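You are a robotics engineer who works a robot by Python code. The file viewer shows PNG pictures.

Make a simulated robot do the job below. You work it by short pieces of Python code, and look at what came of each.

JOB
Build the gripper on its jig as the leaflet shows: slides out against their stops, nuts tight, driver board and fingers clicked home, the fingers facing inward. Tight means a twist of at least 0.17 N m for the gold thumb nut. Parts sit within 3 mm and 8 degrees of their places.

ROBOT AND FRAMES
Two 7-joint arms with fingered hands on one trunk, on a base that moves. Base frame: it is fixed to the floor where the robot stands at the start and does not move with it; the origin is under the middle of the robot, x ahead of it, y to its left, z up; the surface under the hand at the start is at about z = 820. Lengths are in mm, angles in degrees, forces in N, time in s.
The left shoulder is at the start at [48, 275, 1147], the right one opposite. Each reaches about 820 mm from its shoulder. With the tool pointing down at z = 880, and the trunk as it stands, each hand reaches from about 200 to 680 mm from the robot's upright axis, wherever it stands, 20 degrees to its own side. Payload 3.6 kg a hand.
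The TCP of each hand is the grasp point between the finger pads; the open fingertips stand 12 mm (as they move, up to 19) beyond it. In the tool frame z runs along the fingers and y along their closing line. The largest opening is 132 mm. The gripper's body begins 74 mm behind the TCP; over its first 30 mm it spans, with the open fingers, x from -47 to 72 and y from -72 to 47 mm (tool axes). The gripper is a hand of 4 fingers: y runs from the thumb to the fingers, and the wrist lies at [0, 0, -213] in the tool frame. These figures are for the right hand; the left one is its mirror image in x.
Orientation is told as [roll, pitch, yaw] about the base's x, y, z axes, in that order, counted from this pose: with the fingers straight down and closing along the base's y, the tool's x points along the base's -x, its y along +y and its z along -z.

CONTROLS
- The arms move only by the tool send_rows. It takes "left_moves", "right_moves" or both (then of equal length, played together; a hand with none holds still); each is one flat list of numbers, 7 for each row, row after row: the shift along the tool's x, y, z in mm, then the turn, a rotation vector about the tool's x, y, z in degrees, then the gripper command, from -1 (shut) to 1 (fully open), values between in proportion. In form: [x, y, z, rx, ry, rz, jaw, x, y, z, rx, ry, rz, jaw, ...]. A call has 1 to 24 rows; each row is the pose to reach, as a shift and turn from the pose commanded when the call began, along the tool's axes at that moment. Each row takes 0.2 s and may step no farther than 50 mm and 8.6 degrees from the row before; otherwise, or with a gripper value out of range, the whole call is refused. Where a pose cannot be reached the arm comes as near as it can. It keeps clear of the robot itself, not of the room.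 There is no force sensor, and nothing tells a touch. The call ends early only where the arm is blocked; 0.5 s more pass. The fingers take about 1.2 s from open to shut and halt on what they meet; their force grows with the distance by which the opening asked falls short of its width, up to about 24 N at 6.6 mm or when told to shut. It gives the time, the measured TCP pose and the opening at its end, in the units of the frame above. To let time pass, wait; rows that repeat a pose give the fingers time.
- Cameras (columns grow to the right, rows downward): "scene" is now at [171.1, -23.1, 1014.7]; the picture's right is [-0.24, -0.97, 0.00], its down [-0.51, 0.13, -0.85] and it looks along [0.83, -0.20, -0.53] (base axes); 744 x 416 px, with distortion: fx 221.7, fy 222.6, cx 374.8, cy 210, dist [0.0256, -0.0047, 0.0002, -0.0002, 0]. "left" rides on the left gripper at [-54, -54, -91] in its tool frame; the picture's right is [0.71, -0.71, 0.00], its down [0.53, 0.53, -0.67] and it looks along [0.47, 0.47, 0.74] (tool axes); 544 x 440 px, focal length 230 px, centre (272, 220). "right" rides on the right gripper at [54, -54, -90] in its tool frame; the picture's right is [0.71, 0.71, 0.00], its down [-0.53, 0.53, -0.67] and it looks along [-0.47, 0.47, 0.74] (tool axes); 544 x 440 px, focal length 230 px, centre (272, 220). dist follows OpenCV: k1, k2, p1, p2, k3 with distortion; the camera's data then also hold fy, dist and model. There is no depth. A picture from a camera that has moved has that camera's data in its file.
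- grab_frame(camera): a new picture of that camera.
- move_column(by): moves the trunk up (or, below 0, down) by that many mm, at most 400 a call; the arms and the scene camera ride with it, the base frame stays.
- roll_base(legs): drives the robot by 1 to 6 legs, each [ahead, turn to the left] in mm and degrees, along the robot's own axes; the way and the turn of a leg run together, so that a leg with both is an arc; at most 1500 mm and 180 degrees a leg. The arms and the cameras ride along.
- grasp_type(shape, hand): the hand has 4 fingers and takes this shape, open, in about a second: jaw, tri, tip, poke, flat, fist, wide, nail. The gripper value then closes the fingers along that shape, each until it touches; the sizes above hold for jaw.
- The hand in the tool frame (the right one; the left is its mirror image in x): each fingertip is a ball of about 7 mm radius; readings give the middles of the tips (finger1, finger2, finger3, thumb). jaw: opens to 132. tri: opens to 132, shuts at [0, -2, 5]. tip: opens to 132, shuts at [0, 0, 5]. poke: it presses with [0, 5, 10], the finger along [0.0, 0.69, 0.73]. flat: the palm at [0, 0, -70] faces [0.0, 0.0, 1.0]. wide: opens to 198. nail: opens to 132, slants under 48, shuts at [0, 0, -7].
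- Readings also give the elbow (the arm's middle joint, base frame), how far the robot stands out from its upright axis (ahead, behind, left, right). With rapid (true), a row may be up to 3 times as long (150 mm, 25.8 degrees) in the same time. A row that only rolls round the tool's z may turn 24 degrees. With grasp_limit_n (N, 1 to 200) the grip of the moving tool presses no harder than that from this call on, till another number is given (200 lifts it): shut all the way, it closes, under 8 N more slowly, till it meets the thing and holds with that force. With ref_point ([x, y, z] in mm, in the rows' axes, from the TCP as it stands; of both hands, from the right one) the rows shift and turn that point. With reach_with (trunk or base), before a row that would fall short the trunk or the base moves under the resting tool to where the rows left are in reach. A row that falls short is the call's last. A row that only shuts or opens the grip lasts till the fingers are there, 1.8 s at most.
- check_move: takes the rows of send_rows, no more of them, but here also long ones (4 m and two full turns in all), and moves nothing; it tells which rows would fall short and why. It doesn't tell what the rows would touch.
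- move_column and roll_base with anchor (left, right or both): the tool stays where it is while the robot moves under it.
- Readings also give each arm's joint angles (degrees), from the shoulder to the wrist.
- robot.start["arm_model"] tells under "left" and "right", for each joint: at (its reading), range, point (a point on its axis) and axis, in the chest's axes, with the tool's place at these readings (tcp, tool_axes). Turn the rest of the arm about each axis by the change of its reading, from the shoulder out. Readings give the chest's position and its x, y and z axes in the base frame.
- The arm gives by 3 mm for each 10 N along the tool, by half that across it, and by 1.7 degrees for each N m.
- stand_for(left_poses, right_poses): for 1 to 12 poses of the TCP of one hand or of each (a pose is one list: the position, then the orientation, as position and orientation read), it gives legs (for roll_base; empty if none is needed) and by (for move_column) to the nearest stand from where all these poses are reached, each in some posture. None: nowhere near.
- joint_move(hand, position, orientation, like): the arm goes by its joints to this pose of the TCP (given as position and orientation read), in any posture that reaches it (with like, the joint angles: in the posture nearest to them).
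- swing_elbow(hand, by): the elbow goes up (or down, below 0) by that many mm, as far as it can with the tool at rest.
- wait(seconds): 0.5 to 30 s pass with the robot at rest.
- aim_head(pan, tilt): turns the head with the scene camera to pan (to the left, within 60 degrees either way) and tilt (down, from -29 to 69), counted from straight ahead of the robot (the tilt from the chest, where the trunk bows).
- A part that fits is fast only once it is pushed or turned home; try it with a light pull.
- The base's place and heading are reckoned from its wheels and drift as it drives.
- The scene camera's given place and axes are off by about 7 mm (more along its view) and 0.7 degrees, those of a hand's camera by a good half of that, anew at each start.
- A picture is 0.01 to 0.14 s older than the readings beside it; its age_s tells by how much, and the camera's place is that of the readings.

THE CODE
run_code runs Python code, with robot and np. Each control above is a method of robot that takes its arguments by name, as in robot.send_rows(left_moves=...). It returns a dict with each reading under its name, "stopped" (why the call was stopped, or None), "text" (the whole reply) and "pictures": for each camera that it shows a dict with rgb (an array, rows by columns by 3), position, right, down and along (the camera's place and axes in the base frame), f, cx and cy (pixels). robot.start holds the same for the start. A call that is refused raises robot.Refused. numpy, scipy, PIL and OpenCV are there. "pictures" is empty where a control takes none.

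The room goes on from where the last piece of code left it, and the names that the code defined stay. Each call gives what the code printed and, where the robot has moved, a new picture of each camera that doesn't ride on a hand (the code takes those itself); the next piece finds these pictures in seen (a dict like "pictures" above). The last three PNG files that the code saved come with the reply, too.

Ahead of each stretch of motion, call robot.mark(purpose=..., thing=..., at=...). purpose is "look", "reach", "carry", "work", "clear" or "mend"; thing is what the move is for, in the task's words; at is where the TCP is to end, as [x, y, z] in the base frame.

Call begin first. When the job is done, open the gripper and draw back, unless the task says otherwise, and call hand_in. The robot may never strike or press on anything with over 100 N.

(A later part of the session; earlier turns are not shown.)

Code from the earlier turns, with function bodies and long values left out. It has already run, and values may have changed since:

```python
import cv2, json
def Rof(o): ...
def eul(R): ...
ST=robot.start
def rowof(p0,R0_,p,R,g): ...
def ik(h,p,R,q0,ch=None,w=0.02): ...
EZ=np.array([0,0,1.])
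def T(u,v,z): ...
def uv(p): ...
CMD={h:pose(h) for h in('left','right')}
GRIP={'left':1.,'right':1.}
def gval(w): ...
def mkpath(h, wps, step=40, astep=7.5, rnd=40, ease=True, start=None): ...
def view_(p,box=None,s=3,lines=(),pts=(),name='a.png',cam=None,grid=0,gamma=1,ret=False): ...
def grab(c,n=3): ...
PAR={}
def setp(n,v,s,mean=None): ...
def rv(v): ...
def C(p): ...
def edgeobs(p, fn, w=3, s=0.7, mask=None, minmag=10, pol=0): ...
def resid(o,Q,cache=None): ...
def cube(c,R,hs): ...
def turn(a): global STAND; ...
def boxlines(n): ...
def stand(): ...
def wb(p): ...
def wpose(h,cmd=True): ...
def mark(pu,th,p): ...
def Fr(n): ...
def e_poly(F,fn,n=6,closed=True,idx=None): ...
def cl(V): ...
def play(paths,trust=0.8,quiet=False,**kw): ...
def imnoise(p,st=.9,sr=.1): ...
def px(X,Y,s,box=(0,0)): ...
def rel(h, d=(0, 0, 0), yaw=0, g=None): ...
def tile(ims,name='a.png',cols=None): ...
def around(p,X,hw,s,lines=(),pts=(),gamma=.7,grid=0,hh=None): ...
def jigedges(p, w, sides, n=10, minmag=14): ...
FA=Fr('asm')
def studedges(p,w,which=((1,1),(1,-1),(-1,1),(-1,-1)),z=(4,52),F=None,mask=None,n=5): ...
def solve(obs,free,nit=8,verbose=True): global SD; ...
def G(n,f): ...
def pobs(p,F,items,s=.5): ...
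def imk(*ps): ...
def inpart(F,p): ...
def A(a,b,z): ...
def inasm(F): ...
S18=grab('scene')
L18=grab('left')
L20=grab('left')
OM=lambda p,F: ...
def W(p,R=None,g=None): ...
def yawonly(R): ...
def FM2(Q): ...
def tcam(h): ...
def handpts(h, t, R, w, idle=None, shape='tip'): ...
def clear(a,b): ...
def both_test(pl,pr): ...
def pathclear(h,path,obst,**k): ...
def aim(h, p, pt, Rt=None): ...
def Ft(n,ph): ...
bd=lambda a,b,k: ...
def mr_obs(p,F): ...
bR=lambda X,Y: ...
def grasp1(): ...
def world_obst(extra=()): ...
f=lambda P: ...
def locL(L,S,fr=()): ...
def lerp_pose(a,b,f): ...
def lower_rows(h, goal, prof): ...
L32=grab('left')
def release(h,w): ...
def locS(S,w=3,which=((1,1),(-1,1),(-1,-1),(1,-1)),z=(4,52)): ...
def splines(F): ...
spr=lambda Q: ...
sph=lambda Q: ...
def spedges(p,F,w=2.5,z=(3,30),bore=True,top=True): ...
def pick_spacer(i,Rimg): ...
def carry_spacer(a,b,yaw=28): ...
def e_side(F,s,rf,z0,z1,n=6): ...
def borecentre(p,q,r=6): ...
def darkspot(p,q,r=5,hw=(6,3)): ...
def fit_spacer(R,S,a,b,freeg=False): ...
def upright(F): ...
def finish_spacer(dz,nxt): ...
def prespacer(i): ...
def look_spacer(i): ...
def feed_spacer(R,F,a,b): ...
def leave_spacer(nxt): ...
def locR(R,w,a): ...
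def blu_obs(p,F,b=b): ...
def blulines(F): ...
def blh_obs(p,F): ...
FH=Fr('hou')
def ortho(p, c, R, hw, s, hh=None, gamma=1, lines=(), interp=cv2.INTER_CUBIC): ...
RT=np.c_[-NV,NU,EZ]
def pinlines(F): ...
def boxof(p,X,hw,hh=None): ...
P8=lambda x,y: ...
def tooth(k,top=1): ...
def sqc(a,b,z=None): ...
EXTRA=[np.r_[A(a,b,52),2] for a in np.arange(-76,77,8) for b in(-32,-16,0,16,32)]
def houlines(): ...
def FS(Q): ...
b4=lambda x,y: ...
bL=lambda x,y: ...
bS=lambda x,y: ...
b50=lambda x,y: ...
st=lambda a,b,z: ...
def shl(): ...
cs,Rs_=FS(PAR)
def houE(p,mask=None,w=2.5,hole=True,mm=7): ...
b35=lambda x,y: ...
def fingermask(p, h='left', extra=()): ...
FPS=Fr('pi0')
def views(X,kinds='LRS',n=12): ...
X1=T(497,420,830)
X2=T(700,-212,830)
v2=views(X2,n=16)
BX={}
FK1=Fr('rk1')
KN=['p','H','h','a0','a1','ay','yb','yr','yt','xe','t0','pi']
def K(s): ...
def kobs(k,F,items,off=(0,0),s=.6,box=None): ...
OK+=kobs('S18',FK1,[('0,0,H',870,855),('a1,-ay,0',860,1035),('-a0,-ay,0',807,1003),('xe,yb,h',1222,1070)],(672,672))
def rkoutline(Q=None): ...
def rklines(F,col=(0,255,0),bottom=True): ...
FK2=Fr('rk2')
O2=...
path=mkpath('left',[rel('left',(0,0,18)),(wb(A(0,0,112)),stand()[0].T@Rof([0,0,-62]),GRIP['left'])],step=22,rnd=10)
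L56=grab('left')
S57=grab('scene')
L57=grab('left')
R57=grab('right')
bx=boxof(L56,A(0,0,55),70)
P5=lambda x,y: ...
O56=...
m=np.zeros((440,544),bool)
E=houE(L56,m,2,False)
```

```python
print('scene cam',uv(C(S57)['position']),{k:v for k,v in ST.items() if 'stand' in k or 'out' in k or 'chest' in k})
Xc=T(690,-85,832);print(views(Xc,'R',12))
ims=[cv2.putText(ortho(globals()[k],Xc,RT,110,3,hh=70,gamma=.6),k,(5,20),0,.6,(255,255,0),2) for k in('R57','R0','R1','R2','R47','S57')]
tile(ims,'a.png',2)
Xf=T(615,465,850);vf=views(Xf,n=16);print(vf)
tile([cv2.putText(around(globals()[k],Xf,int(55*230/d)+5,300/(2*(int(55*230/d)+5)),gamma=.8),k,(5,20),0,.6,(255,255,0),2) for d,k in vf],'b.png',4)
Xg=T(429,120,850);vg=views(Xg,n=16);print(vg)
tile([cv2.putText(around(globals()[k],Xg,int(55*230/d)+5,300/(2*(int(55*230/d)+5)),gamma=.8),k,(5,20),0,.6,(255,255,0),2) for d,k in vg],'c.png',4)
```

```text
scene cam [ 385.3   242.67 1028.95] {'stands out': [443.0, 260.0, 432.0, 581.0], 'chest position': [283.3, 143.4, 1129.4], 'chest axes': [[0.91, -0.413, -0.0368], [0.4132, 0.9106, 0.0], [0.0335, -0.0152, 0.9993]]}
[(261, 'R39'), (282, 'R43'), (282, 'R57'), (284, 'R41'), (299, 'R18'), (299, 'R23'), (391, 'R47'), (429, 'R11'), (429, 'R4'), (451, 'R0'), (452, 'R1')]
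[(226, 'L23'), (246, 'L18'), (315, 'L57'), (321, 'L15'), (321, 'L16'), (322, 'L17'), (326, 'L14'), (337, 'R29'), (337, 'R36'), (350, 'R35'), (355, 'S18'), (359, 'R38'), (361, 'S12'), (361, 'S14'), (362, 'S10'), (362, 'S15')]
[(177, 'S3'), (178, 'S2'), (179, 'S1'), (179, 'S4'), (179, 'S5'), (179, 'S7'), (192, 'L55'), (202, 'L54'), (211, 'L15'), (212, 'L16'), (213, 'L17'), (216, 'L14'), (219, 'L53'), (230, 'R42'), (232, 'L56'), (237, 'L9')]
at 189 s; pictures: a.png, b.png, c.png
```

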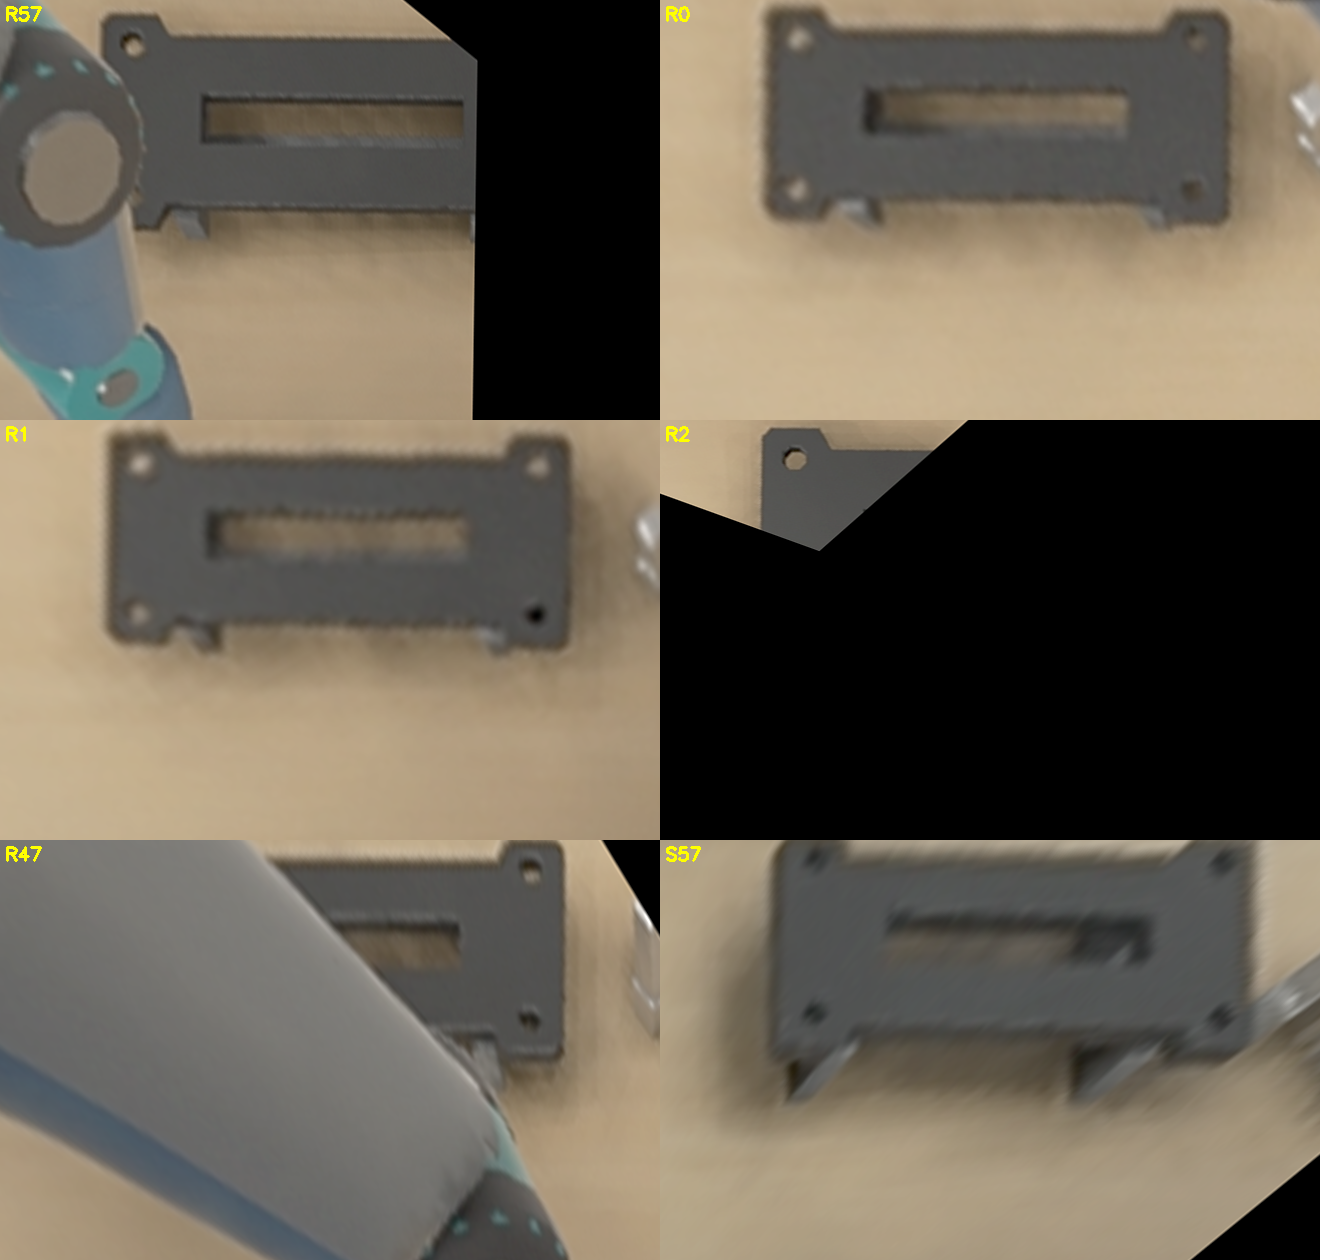

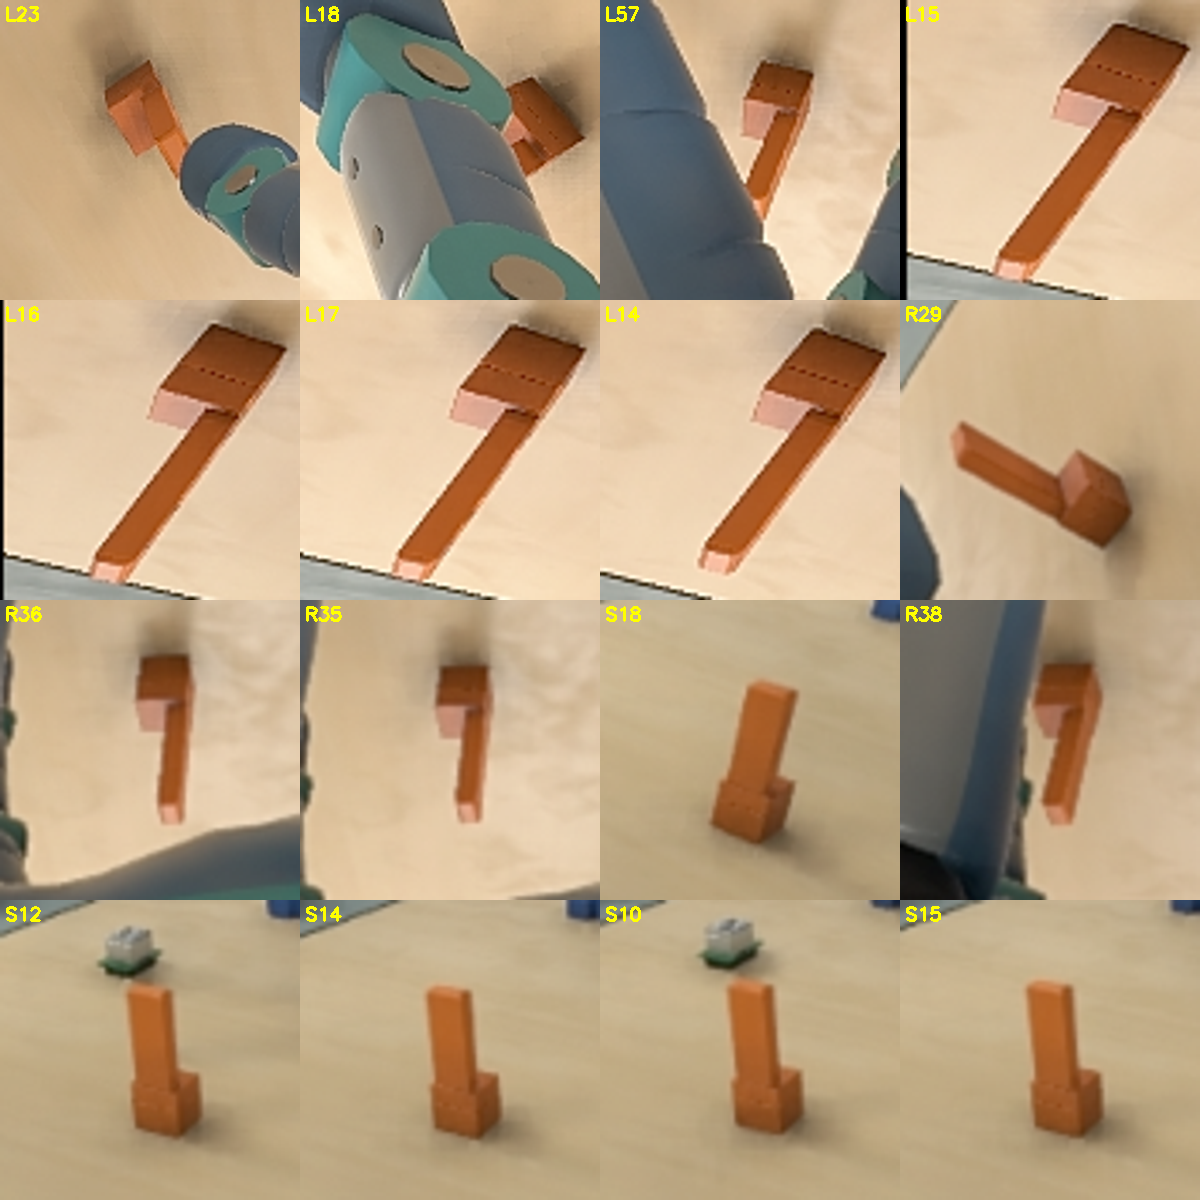

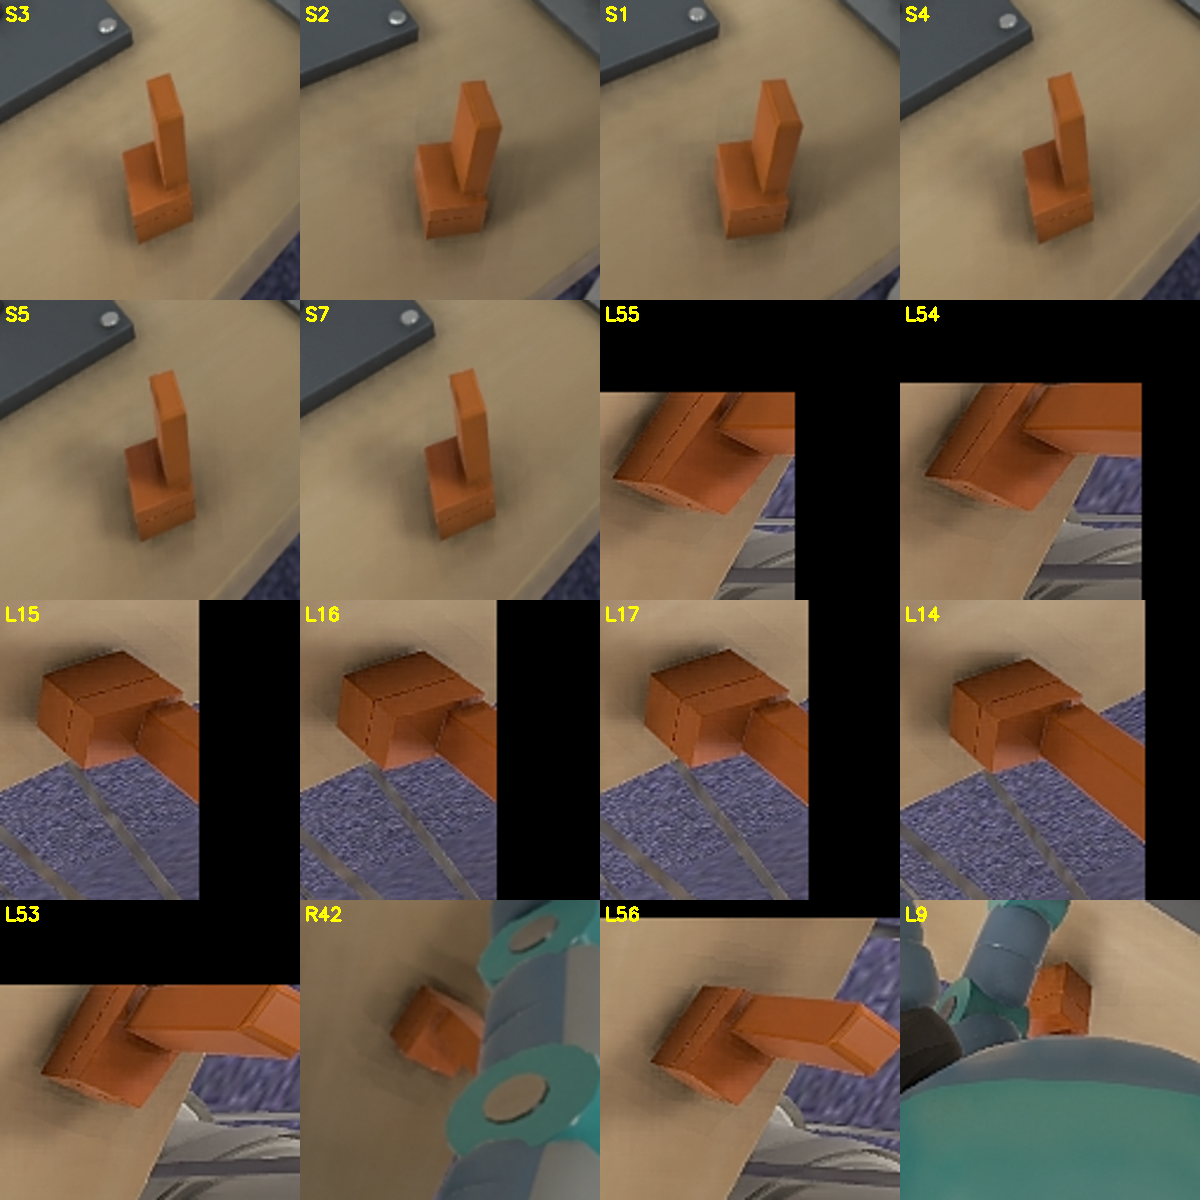

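```python
FN=['bx','by','bh','x0','x1','w','H']
setp('fg',[11,11,22,3,11,9,68],[2,2,3,2,2,2,4])
def KF(s,n='fg',N=FN):
    code=compile(s,'k','eval');return lambda Q:eval(code,dict(zip(N,Q[n])))
setp('f1',np.r_[T(620,465,820.3),160],[10,10,.3,20]);setp('f2',np.r_[T(429,125,820.3),-140],[10,10,.3,30]);FF1,FF2=Fr('f1'),Fr('f2')
def tobs(k,X,F,items,off,KK=KF,s=.7):
    p=globals()[k];d=round(np.linalg.norm(X-C(p)['position']));hw=int(55*230/d)+5;b=boxof(p,X,hw)
    return pobs(p,F,[(KK(e),px(x-off[0],y-off[1],300/(2*hw),b)) for e,x,y in items],s)
OF=tobs('L15',Xf,FF1,[('-bx,by,0',1117,25),('bx,by,0',1190,48),('-bx,by,bh',1062,88),('bx,by,bh',1141,117),('-bx,-by,bh',1055,115),('x0,w,H',1001,260),('x1,w,H',1031,267)],(900,0))
OF+=tobs('R29',Xf,FF1,[('(x0+x1)/2,0,H',958,445)],(900,300))+tobs('R36',Xf,FF1,[('(x0+x1)/2,0,H',171,815)],(0,600))
OF+=tobs('S18',Xf,FF1,[('(x0+x1)/2,0,H',773,688),('bx,-by,0',711,822),('bx,by,0',757,843),('-bx,by,0',782,820)],(600,600))
OF+=tobs('S12',Xf,FF1,[('(x0+x1)/2,0,H',150,987),('bx,-by,0',135,1130),('bx,by,0',183,1137),('-bx,by,0',202,1117)],(0,900))
OF+=tobs('S2',Xg,FF2,[('-bx,by,bh',418,147),('-bx,-by,bh',423,208),('bx,-by,bh',487,200),('-bx,-by,0',427,239),('bx,-by,0',484,233),('x0,w,H',463,83),('x1,w,H',486,81),('x1,-w,H',501,124),('x0,-w,H',478,127)],(300,0))
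OF+=tobs('S3',Xg,FF2,[('-bx,by,bh',123,153),('-bx,-by,0',138,243),('bx,-by,0',193,221),('x0,w,H',147,79),('x1,w,H',169,73),('x1,-w,H',183,113)],(0,0))
OF+=tobs('L56',Xg,FF2,[('-bx,by,0',653,1063),('bx,by,0',704,987),('-bx,-by,bh',738,1104),('x0,w,H',831,1048),('x0,-w,H',873,1076),('x1,w,H',866,1003)],(600,900))
solve(OF,['f1','f2','fg'],nit=20);print(uv(PAR['f1'][:3]),uv(PAR['f2'][:3]),[np.round(resid(x,PAR),1).tolist() for x in OF])
def fglines(F,col=(0,255,0)):
    bx_,by,bh,x0,x1,w,H=PAR['fg'];c,R=F(PAR)
    return [(l,col) for l in cube(c+R@[0,0,bh/2],R,[bx_,by,bh/2])+cube(c+R@[(x0+x1)/2,0,(H+bh)/2],R,[(x1-x0)/2,w,(H-bh)/2])]
tile([around(globals()[k],X,int(55*230/d)+5,400/(2*(int(55*230/d)+5)),gamma=.8,lines=fglines(F)) for k,X,d,F in(('L15',Xf,321,FF1),('S18',Xf,355,FF1),('L23',Xf,226,FF1),('S2',Xg,178,FF2),('L56',Xg,232,FF2),('L14',Xg,216,FF2))],'a.png',3)
```

```text
f1 [729.82 219.29 820.27 164.83] +- [0.34 0.41 0.23 1.69]
f2 [ 441.61  -32.32  820.36 -130.19] +- [0.13 0.15 0.23 0.51]
fg [ 9.67 10.1  21.39  2.27  9.87  7.38 60.84] +- [0.14 0.16 0.37 0.22 0.23 0.16 0.27]
[610.8  455.68 820.27] [426.03 120.67 820.36] [[-0.4, 0.3], [-0.2, 0.8], [-0.2, 1.1], [0.4, -0.4], [-1.0, 1.8], [-1.1, -0.1], [1.2, 0.1], [0.3, -0.1], [0.1, 0.1], [0.2, 0.0], [0.5, 1.4], [0.1, 0.9], [0.1, 2.3], [-0.2, 1.0], [0.7, 0.0], [-1.0, 0.7], [-0.4, 0.6], [0.4, -0.1], [3.9, 0.3], [0.3, 0.8], [-0.2, -0.2], [-2.3, -0.7], [0.4, -0.7], [0.4, -0.8], [1.1, -0.4], [-0.1, -0.6], [-0.4, 0.9], [0.2, 0.8], [-0.7, 0.3], [-0.3, 0.8], [0.4, 0.1], [-0.6, 0.2], [-0.2, -0.9], [0.2, -0.1], [-0.1, -0.0], [-0.2, -1.3], [0.1, 0.0], [-0.4, 0.7]]
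at 189 s; pictures: a.png
```

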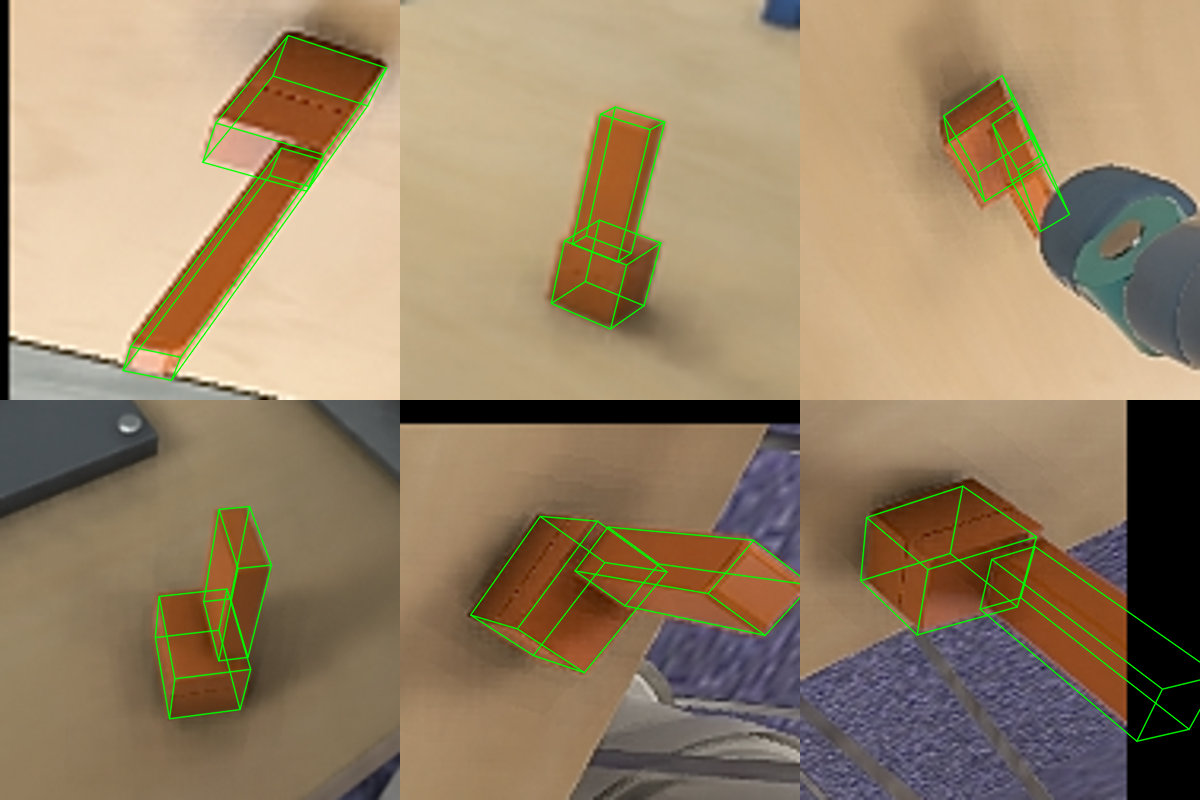

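```python
def boxpts(c,R,hs,d=4):
    g=[np.linspace(-h,h,max(2,int(np.ceil(2*h/d))+1)) for h in hs];P_=np.array(np.meshgrid(*g)).reshape(3,-1).T
    P_=P_[(np.abs(np.abs(P_)-np.array(hs))<1e-6).any(1)];return np.c_[c+P_@R.T,np.zeros(len(P_))]
def fgpts(F):
    bx_,by,bh,x0,x1,w,H=PAR['fg'];c,R=F(PAR);return np.vstack([boxpts(c+R@[0,0,bh/2],R,[bx_,by,bh/2]),boxpts(c+R@[(x0+x1)/2,0,(H+bh)/2],R,[(x1-x0)/2,w,(H-bh)/2])])
RA=FA(PAR)[1]
OB={'f1':fgpts(FF1),'f2':fgpts(FF2),'cover':boxpts(T(719,-88,831),RA,[77,35,3],6),'hou':boxpts(A(0,0,46),RA,[77,35,8],6),
    'studs':np.array([np.r_[A(66*a,25*b,z),3] for a in(1,-1) for b in(1,-1) for z in(57,60,63)]),'pin':np.array([np.r_[A(0,0,57.5),7.5]]),
    'pad1':boxpts(T(696,173,834),RA,[8,11,14]),'leaf':np.array([np.r_[T(811+z*.53,v,824+z),0] for z in np.arange(0,230,12) for v in np.arange(-224,194,12)]),
    'nuts':np.array([np.r_[T(466,v,830),15] for v in(0,-55,-100,-144)])}
def obst(*skip): return np.vstack([v for k,v in OB.items() if k not in skip])
c1,R1_=FK1(PAR);c2,R2_=FK2(PAR);y1=PAR['rk1'][3]+90;y2=PAR['rk2'][3]+180;print(y1,y2)
pl=mkpath('left',[W(T(484,400,925),Rof([0,0,-24]),gval(32)),W(c1+50*EZ,Rof([0,0,y1]),gval(32))],step=30,rnd=40)
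pr=mkpath('right',[W(c2+T(-25,5,100),Rof([0,0,y2]),gval(36)),W(c2+52*EZ,Rof([0,0,y2]),gval(32))],step=36,rnd=40)
print(len(pl),len(pr),both_test(pl,pr));print(pathclear('left',pl,obst(),idle=((96,-9),)),pathclear('right',pr,obst(),idle=((96,-9),)))
for h,c,y in(('left',c1,y1),('right',c2,y2)):
    print(h,[clear(handpts(h,c+z*EZ,Rof([0,0,y]),30),obst()) for z in(45,35,26)])
# can the right hand go on to the jig, turning by +233?
pr2=pr+mkpath('right',[W(T(660,-120,940),Rof([0,0,90])),W(T(600,20,950),Rof([0,0,170])),W(A(-36,0,100),Rof([0,0,250])),W(A(-36,0,70),Rof([0,0,250]))],start=pr[-1][:2],astep=8.3)
print(len(pr2),both_test(pl,pr2))
```

```text
-19.593530671544357 16.9998097656551
8 9 ['left hand would fall short: row 6, 7, 8, 9 (row 6: joint 4, 6 at its end (1 is at the shoulder); short by 25.0 mm and 2.0 degrees; the last pose is in reach with the trunk moved by -50.0 mm; with reach_with the robot looks for a place from which the rows are in reach)', 'left fingertips at the last pose, as now bent (base frame): [[702.0, 217.0, 879.0], [619.0, 270.0, 864.0], [521.0, 280.0, 880.0], [604.0, 227.0, 865.0]]']
[38.9 51.7 67.3 87.8 68.4 40.2 14.2  7.8] [127.  123.1 119.  103.4  90.5  84.6  65.6  38.8  26.7]
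left [(np.float64(7.7), array([586., 443., 874.])), (np.float64(7.7), array([586., 443., 864.])), (np.float64(7.8), array([586., 443., 855.]))]
right [(np.float64(20.3), array([ 701., -176.,  861.])), (np.float64(11.4), array([ 701., -176.,  851.])), (np.float64(4.8), array([ 701., -176.,  842.]))]
39 ['left hand would fall short: row 4, 5, 6, 7, 8, 9, 10, 11, 12, 13, 14, 15, 16, 17, 18, 19, 20 (row 4: joint 4, 6 at its end (1 is at the shoulder); short by 50.0 mm and 3.0 degrees; the last pose is in reach with the trunk moved by -50.0 mm; with reach_with the robot looks for a place from which the rows are in reach)', 'right hand would fall short: row 17, 18, 19, 20 (row 17: joint 3, 7 at its end (1 is at the shoulder); short by 5.0 mm and 79.0 degrees; another posture of the arm reaches the last pose; with reach_with the robot looks for a place from which the rows are in reach)', 'left fingertips at the last pose, as now bent (base frame): [[702.0, 217.0, 879.0], [619.0, 270.0, 864.0], [521.0, 280.0, 880.0], [604.0, 227.0, 865.0]]']
at 189 s; pictures: scene
```

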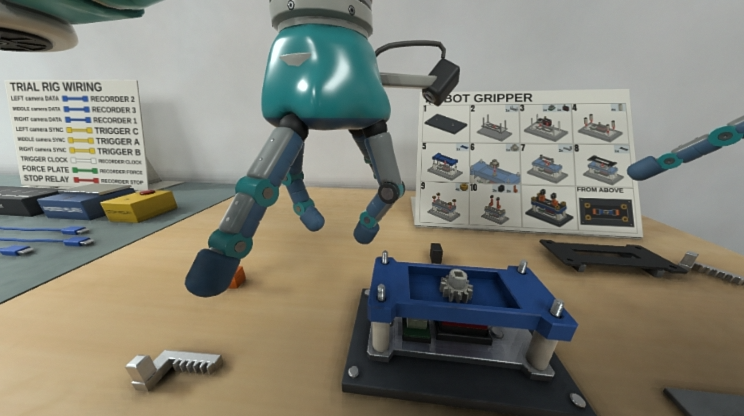

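```python
def rows_unwrapped(h,pp):
    out=[];prev=np.zeros(3)
    for p,R,g in pp:
        r=np.array(rowof(*CMD[h],p,R,g));v=r[3:6];n=np.linalg.norm(v)
        if n>1e-6:
            alts=[v/n*(n+360*k) for k in(-1,0,1)];v=min(alts,key=lambda a:np.linalg.norm(a-prev))
        r[3:6]=v;prev=v;out+=[float(x) for x in r]
    return out
def test(h,path):
    k=max(1,int(np.ceil(len(path)/24)));return robot.check_move(**{h+'_moves':rows_unwrapped(h,path[::-1][::k][::-1])})['text'].split('\n')[0]
def both_test(pl,pr):
    n=max(len(pl),len(pr));pl=pl+[pl[-1]]*(n-len(pl));pr=pr+[pr[-1]]*(n-len(pr));k=max(1,int(np.ceil(n/24)))
    return [l for l in robot.check_move(left_moves=rows_unwrapped('left',pl[::-1][::k][::-1]),right_moves=rows_unwrapped('right',pr[::-1][::k][::-1]))['text'].split('\n')[:-1] if 'fingertips' not in l]
print('right',test('right',pr2))
def lean(deg,az=-20): return rv(np.cross(EZ,[np.cos(np.radians(az)),np.sin(np.radians(az)),0])*deg)   # wrist leans toward azimuth az
for th in(0,4,6,8,10):
    Rg=lean(th)@Rof([0,0,y1])
    pl=mkpath('left',[W(T(496,410,905),lean(th)@Rof([0,0,-24]),gval(32)),W(c1+50*EZ,Rg,gval(32)),W(c1+26*EZ,Rg,gval(32))],step=30,rnd=40)
    q,e1,e2=ik('left',*W(c1+50*EZ,Rg)[:2],np.array(ST['left_joint angles']))
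    print(th,q.round(),round(e1,1),round(e2,1),test('left',pl)[:150],pathclear('left',pl,obst(),idle=((96,-9),)))
```

```text
right every row is in reach
0 [  35.   50.  -37.  144. -109.  115.   -2.] 2.5 1.0 left hand would fall short: row 6, 7 (row 6: joint 4, 6 at its end (1 is at the shoulder); short by 9.0 mm and 1.0 degrees; another posture of the arm [38.1 49.9 67.3 82.3 49.6 19.5  7.7  7.8]
4 [ 61.  67. -68. 143. -99.  87.   4.] 0.0 0.0 every row is in reach [38.2 50.  67.4 80.  46.3 16.9  7.3  7.3]
6 [ 61.  67. -68. 142. -97.  86.   2.] 0.0 0.0 every row is in reach [38.2 50.  67.4 79.  44.8 16.3  7.3  7.3]
8 [ 62.  67. -68. 140. -95.  86.   1.] 0.0 0.0 every row is in reach [38.2 50.1 67.4 77.9 43.6 16.2  7.5  7.3]
10 [ 62.  67. -68. 139. -92.  86.  -1.] 0.0 0.0 every row is in reach [38.2 50.1 67.5 76.9 42.5 16.3  7.7  7.5]
at 189 s; pictures: scene
```

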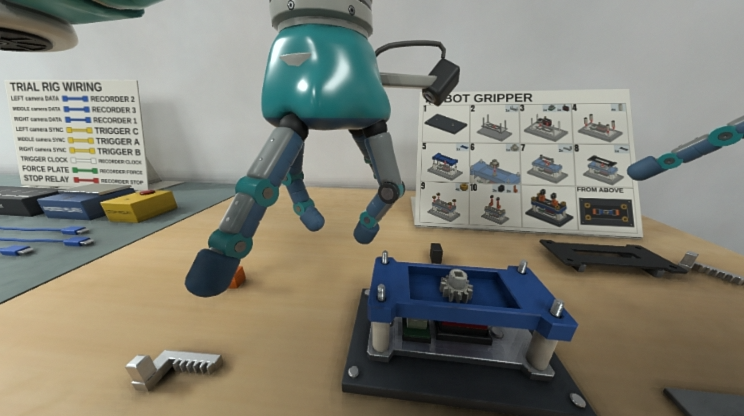

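```python
Rg1=lean(7)@Rof([0,0,y1]);Rg2=Rof([0,0,y2])
def tcp_for_tip(p,R): return np.array(p)-5*R[:,2]
g1=tcp_for_tip(c1+21*EZ,Rg1);g2=tcp_for_tip(c2+21*EZ,Rg2)
pl=mkpath('left',[W(T(494,410,905),lean(7)@Rof([0,0,-24]),gval(30)),W(g1+24*EZ,Rg1,gval(30))],step=28,rnd=40)
pr=mkpath('right',[W(c2+T(-25,5,100),Rg2,gval(34)),W(g2+26*EZ,Rg2,gval(30))],step=36,rnd=40)
print(len(pl),len(pr),both_test(pl,pr),pathclear('left',pl,obst(),idle=((96,-9),)))
mark('reach','slides (racks)',g2)
play({'left':pl,'right':pr})
L58=grab('left');R58=grab('right');S58=grab('scene')
for p in(L58,R58,S58): imnoise(p)
Xa=c1+R1_@[18,10,12];Xb=c2+R2_@[18,10,12]
BX['L58']=(boxof(L58,Xa,65),7);BX['R58']=(boxof(R58,Xb,65),7)
tile([around(L58,Xa,65,7,gamma=.9),around(R58,Xb,65,7,gamma=.9)],'a.png')
tile([around(L58,Xa,65,5,gamma=.9,lines=rklines(FK1)),around(R58,Xb,65,5,gamma=.9,lines=rklines(FK2))],'b.png')
```

```text
8 9 ['every row is in reach'] [37.8 48.  62.2 78.8 61.8 32.6 11.3  6.9]
left t 191.2 uvz [490.9 442.6 870.6] eul [ -0.    7.  -19.8] err(uvz) cam [ 0.4 -0.2  0.5] read [-0.5  0.5  1.6] [-0.1  0.  -0.2] w 30.4 q [ 60  66 -65 141 -95  88   1]
right t 191.2 uvz [ 713.6 -194.8  871.5] eul [-0.2 -0.1 17.3] err(uvz) cam [-1.5 -0.5 -0.7] read [ 1.4 -0.6  1.2] [-0.1 -0.1  0.3] w 30.9 q [ 67  62 -64  76 -94  85  76]
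at 191 s; pictures: scene, a.png, b.png
```

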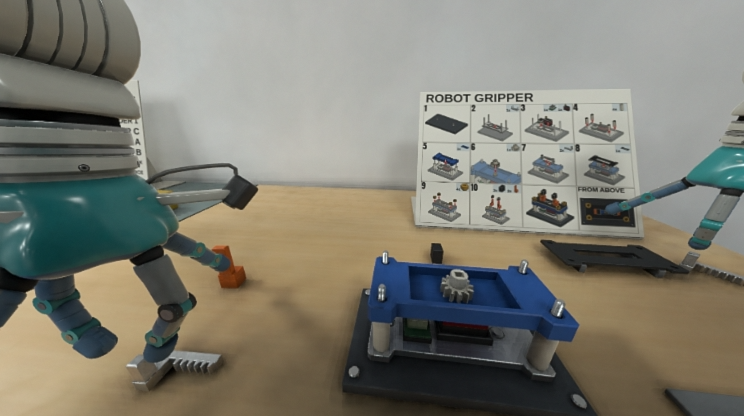

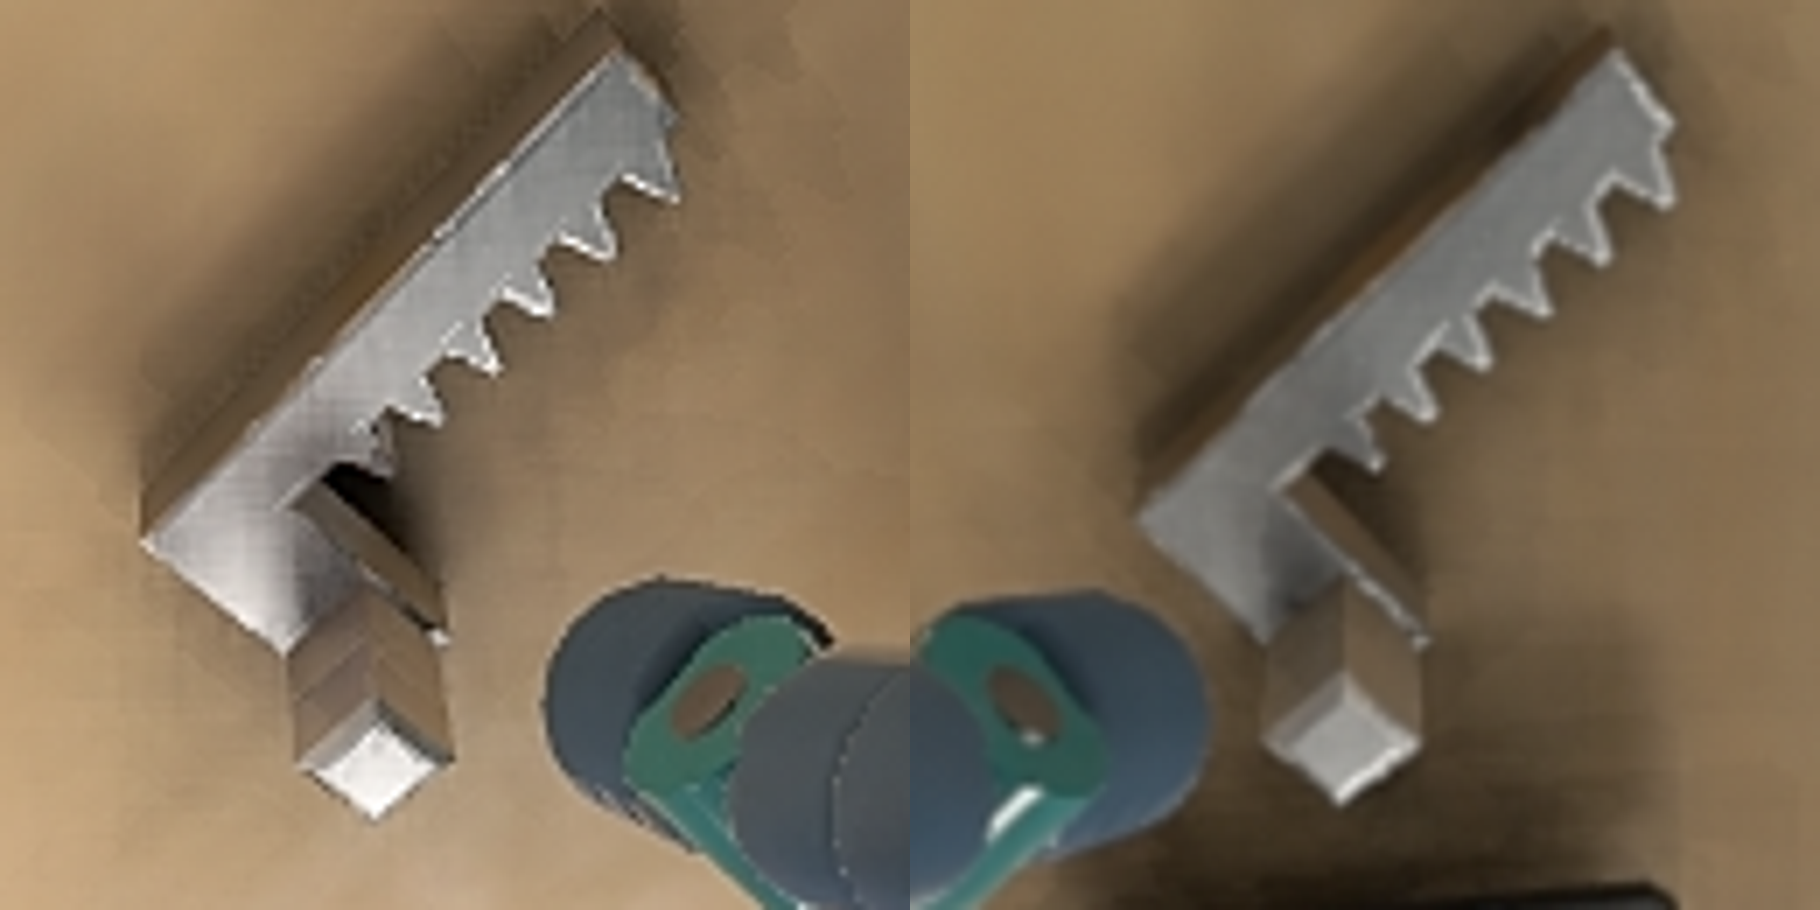

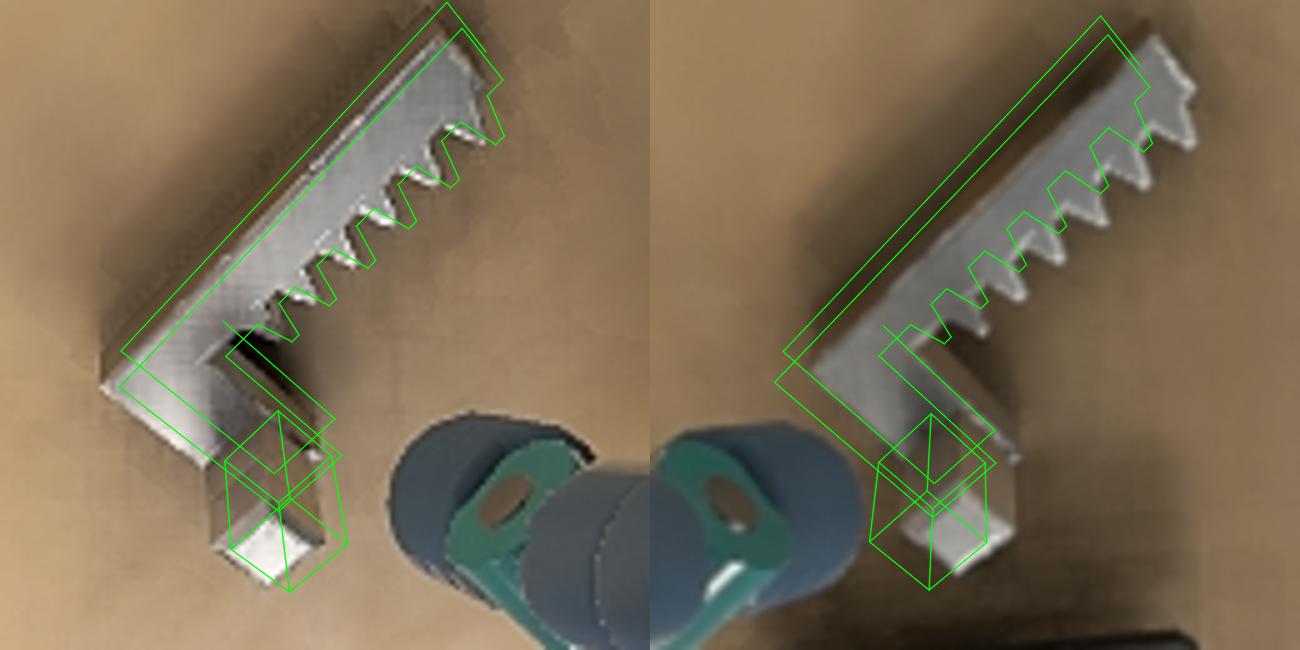

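```python
setp('rk1',PAR['rk1'],[1.5,1.5,.3,2]);setp('rk2',PAR['rk2'],[3,3,.3,4])
tt=lambda L:[('t0+%d*pi,yt,h'%i,x,y) for i,(x,y) in enumerate(L)]
OL=kobs('L58',FK1,[('-a0,yb,h',141,545),('-a0,yb,0',141,495),('xe,yb,h',620,52),('xe,yb,0',602,12),('xe,yr,h',678,122),('a1,yr,h',278,503),('a1,-ay,h',448,642),('-p,p,H-1.5',295,768),('p,p,H-1.5',375,698),('p,-p,H-1.5',456,762),('0,0,H',375,772)]+tt([(390,472),(440,423),(497,373),(551,317),(612,260),(680,200)]),s=.5)
OR=kobs('R58',FK2,[('-a0,yb,h',1133,520),('-a0,yb,0',1143,480),('xe,yb,h',1618,48),('xe,yb,0',1606,28),('xe,yr,h',1675,122),('a1,yr,h',1278,488),('a1,-ay,h',1432,640),('-p,p,H-1.5',1260,738),('p,p,H-1.5',1345,675),('p,-p,H-1.5',1424,745),('0,0,H',1342,750)]+tt([(1380,468),(1432,418),(1487,367),(1547,316),(1608,263),(1672,207)]),(910,0),s=.5)
solve(OK+OL+OR,['rk1','rk2','rkg']+imk(L18,L20,L32,S18,L58,R58),nit=14)
print({k:float(v) for k,v in zip(KN,PAR['rkg'].round(2))});print([np.round(resid(x,PAR),1).tolist() for x in OL+OR]);print(inpart(FK1,L58),inpart(FK2,R58),PAR[imk(L58)[0]],PAR[imk(R58)[0]])
tile([around(L58,Xa,65,5,gamma=.9,lines=rklines(FK1)),around(R58,Xb,65,5,gamma=.9,lines=rklines(FK2))],'b.png')
```

```text
rk1 [ 612.49  249.06  820.08 -110.06] +- [0.48 0.52 0.27 0.19]
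rk2 [ 602.3  -425.78  820.11 -164.67] +- [0.9  0.92 0.29 0.24]
rkg [ 4.86 27.82  8.98  5.75  6.04  5.74 21.87 15.12 10.55 48.83 13.94  6.28] +- [0.08 0.2  0.19 0.16 0.17 0.18 0.14 0.19 0.15 0.19 0.16 0.01]
{'p': 4.86, 'H': 27.82, 'h': 8.98, 'a0': 5.75, 'a1': 6.04, 'ay': 5.74, 'yb': 21.87, 'yr': 15.12, 'yt': 10.55, 'xe': 48.83, 't0': 13.94, 'pi': 6.28}
[[-0.0, 0.1], [0.4, -0.1], [-0.0, -0.5], [-0.3, -0.0], [-0.3, -0.3], [1.4, 0.2], [0.4, 0.2], [0.1, -0.4], [-0.0, -0.3], [-0.3, -0.5], [0.2, 0.1], [-0.2, 0.6], [0.2, 0.4], [-0.1, 0.0], [0.3, 0.2], [0.2, 0.1], [-0.6, 0.1], [-0.2, 0.2], [-0.2, -0.2], [0.4, 0.4], [0.1, -0.5], [-0.2, 0.3], [-0.1, 0.1], [0.0, 0.3], [0.6, 0.2], [0.1, -0.4], [-0.3, -0.1], [0.2, 0.2], [-0.3, -0.2], [-0.0, 0.1], [0.1, 0.2], [-0.1, 0.0], [-0.1, -0.2], [-0.1, -0.4]]
(array([ 2.11, -0.62, 49.69]), array([-0.04,  7.01, 90.3 ])) (array([-1.51,  1.9 , 51.84]), array([  -0.18,   -0.08, -178.05])) [-1.36 -0.62 -0.85 -0.01  0.03  0.06] [ 0.29 -0.12  0.45 -0.01 -0.02 -0.  ]
at 191 s; pictures: b.png
```

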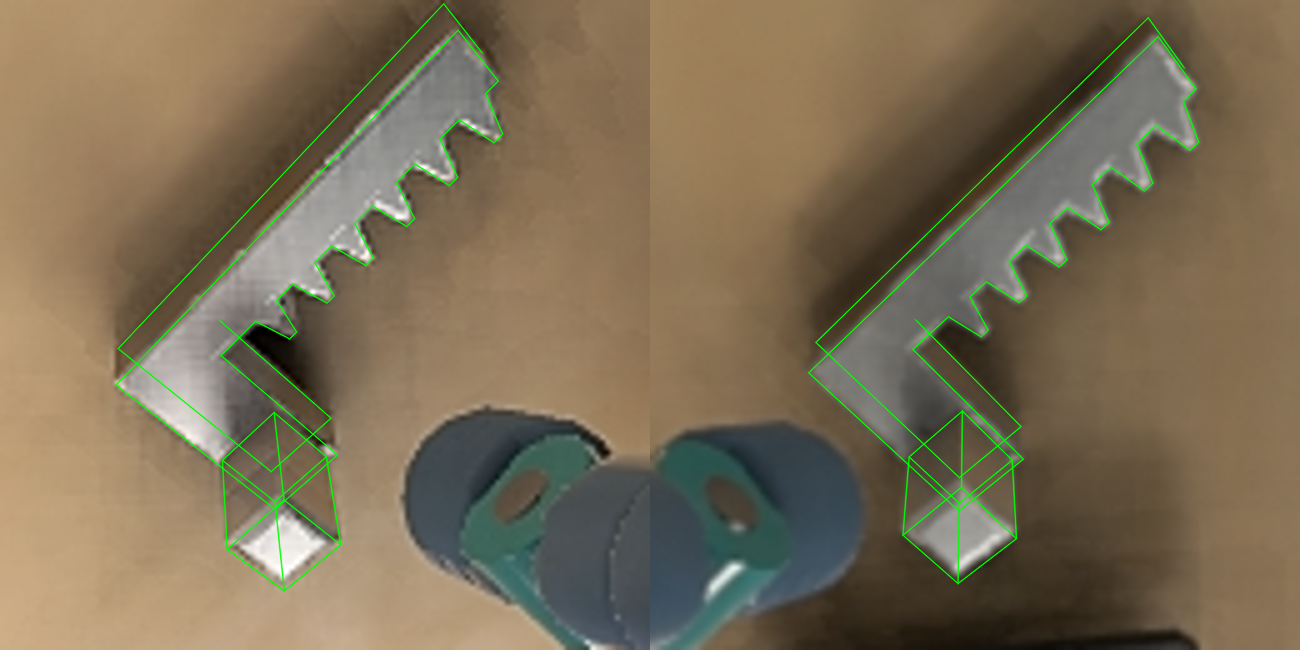

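```python
setp('rkg',PAR['rkg'],[.08,.2,.15,.15,.15,.15,.14,.19,.15,.19,.15,.005])
c1,R1_=FK1(PAR);c2,R2_=FK2(PAR);y1=PAR['rk1'][3]+90;y2=PAR['rk2'][3]+180
Rg1=lean(7,y1)@Rof([0,0,y1]);Rg2=Rof([0,0,y2])
g1=tcp_for_tip(c1+20.5*EZ,Rg1);g2=tcp_for_tip(c2+20.5*EZ,Rg2)
prof=[(.8,13),(1,4),(1,0)]
play({'left':lower_rows('left',aim('left',L58,g1,Rg1),prof),'right':lower_rows('right',aim('right',R58,g2,Rg2),prof)},trust=0)
L59=grab('left');R59=grab('right')
for p in(L59,R59): imnoise(p)
def rkE(p,F,w=3,mask=None,minmag=10):
    E=[edgeobs(p,e_poly(F,K('[[-a0,p,h],[-a0,yb,h],[xe,yb,h],[xe,yr,h]]'),8,False),w,mask=mask,minmag=minmag)]
    def teeth(Q):
        V=rkoutline(Q)[3:27];return np.c_[V,np.full(len(V),Q['rkg'][2])]
    E+=[edgeobs(p,e_poly(F,teeth,2,False,idx=[4*i+j for i in range(6) for j in(0,2)]),min(w,2),mask=mask,minmag=minmag)]
    return E
Xa=c1+R1_@[18,10,12];Xb=c2+R2_@[18,10,12]
BX['L59']=(boxof(L59,Xa,80),5.5);BX['R59']=(boxof(R59,Xb,80),5.5)
tile([around(L59,Xa,80,5.5,gamma=.9,lines=rklines(FK1)),around(R59,Xb,80,5.5,gamma=.9,lines=rklines(FK2))],'b.png')
print(inpart(FK1,L59),inpart(FK2,R59),ST['left_fingertips'],ST['right_fingertips'])
```

```text
left t 192.2 uvz [491.  442.5 843.8] eul [ -0.    7.1 -19.8] err(uvz) cam [-0.8 -2.3 -2.3] read [-0.7 -0.8 -0.4] [-0.1  0.1  0.2] w 30.4 q [  57   65  -68  139 -100   86    0]
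right t 192.2 uvz [ 712.9 -193.6  846. ] eul [ 0.1 -0.1 15.2] err(uvz) cam [0.5 0.2 0.2] read [1.3 0.2 0.6] [-0.  -0.2  0. ] w 29.3 q [ 65  61 -65  76 -95  82  78]
(array([ 0.98,  0.65, 23.73]), array([-0.01,  7.06, 90.25])) (array([-1.4 ,  0.33, 25.85]), array([  0.08,  -0.09, 179.85])) [[-95.7, -0.3, -9.2], [-0.1, 21.6, 6.3], [96.3, -0.5, -9.9], [0.0, -22.2, 4.3]] [[93.2, -0.5, -6.1], [0.5, 22.0, 4.7], [-94.9, 0.1, -8.1], [-0.5, -21.4, 4.7]]
at 192 s; pictures: scene, b.png
```

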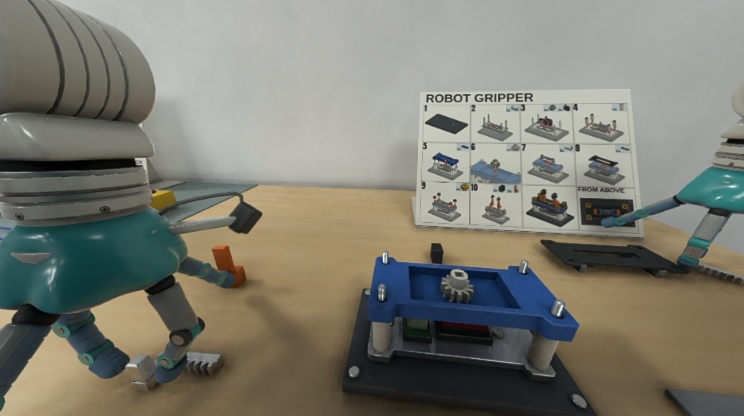

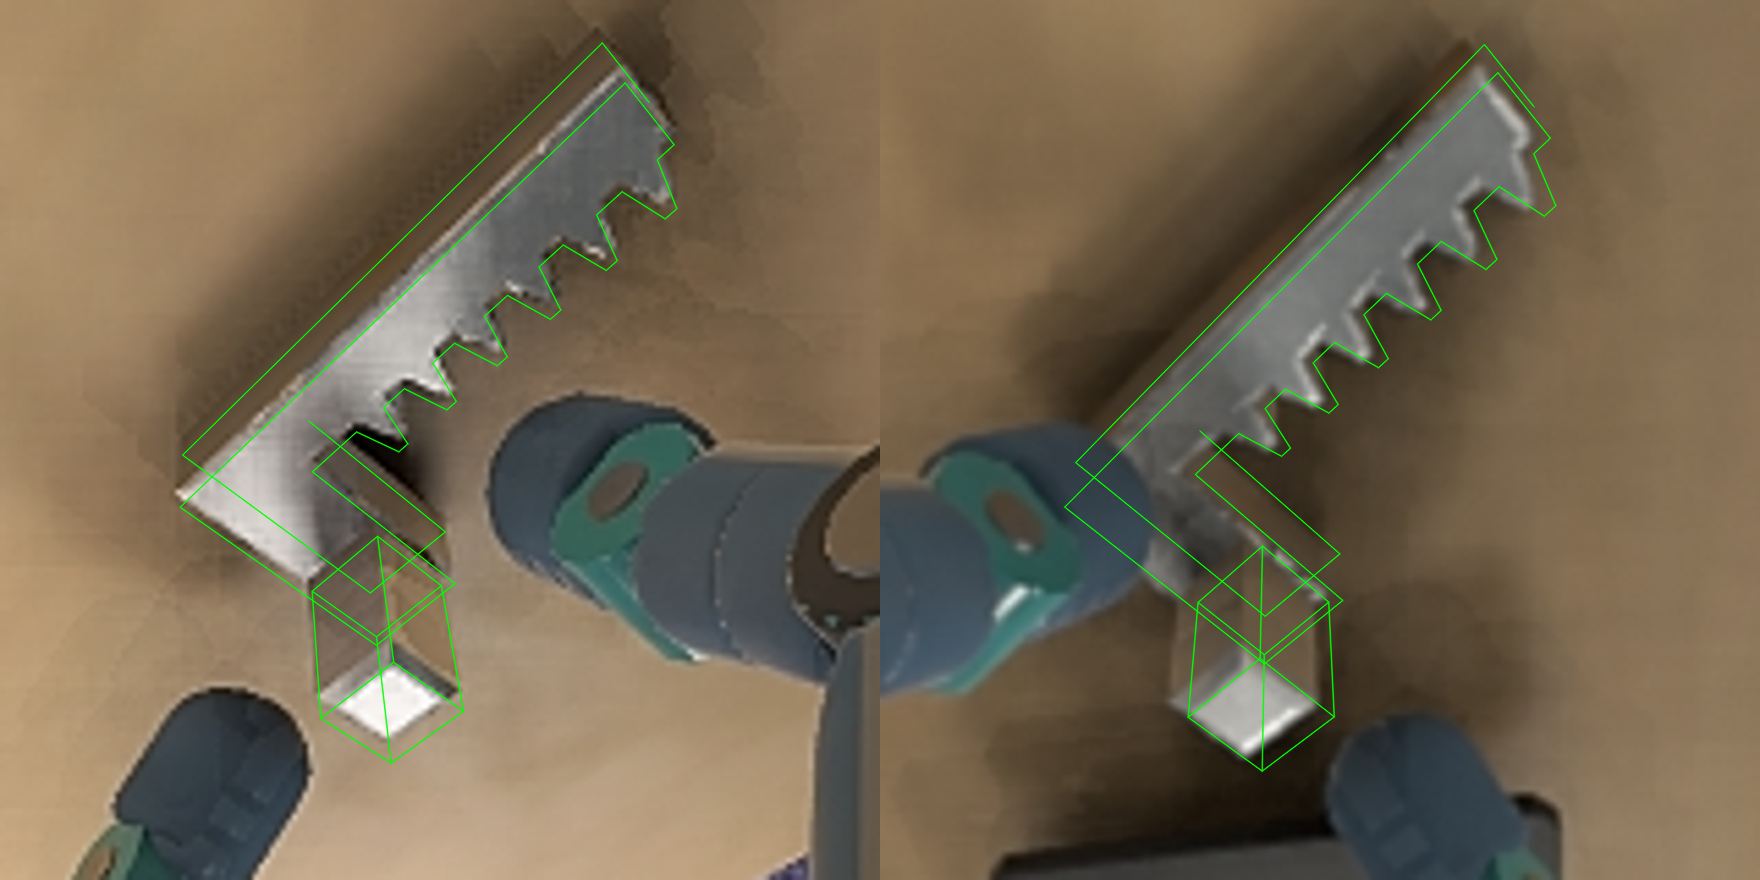

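```python
OL=kobs('L59',FK1,[('-a0,yb,h',176,492),('xe,yb,h',622,66),('xe,yr,h',672,130),('-p,p,H-1.5',319,695),('p,p,H-1.5',392,640),('p,-p,H-1.5',461,692),('0,0,H',390,700),('t0+5*pi,yt,h',670,200)],s=.6)
OR=kobs('R59',FK2,[('xe,yb,h',1478,68),('xe,yr,h',1530,135),('a1,yr,h',1175,468),('-p,p,H-1.5',1170,703),('p,p,H-1.5',1246,645),('p,-p,H-1.5',1318,705),('0,0,H',1245,708),('t0+5*pi,yt,h',1531,205),('t0+pi,yt,h',1318,403)],(880,0),s=.6)
solve(OL+OR,imk(L59,R59),verbose=False);print(inpart(FK1,L59),inpart(FK2,R59))
for it in range(2): solve(OL+OR+rkE(L59,FK1,2)+rkE(R59,FK2,2),imk(L59,R59),verbose=False)
print(inpart(FK1,L59),inpart(FK2,R59))
```

```text
(array([ 0.42, -0.06, 24.37]), array([ 0.  ,  7.08, 90.24])) (array([-0.51, -0.92, 26.16]), array([  0.12,  -0.07, 179.86]))
(array([ 0.39, -0.11, 24.48]), array([ 0.03,  7.08, 90.26])) (array([-0.63, -1.1 , 26.05]), array([  0.12,  -0.08, 179.86]))
at 192 s; pictures: none, as the robot has not moved
```

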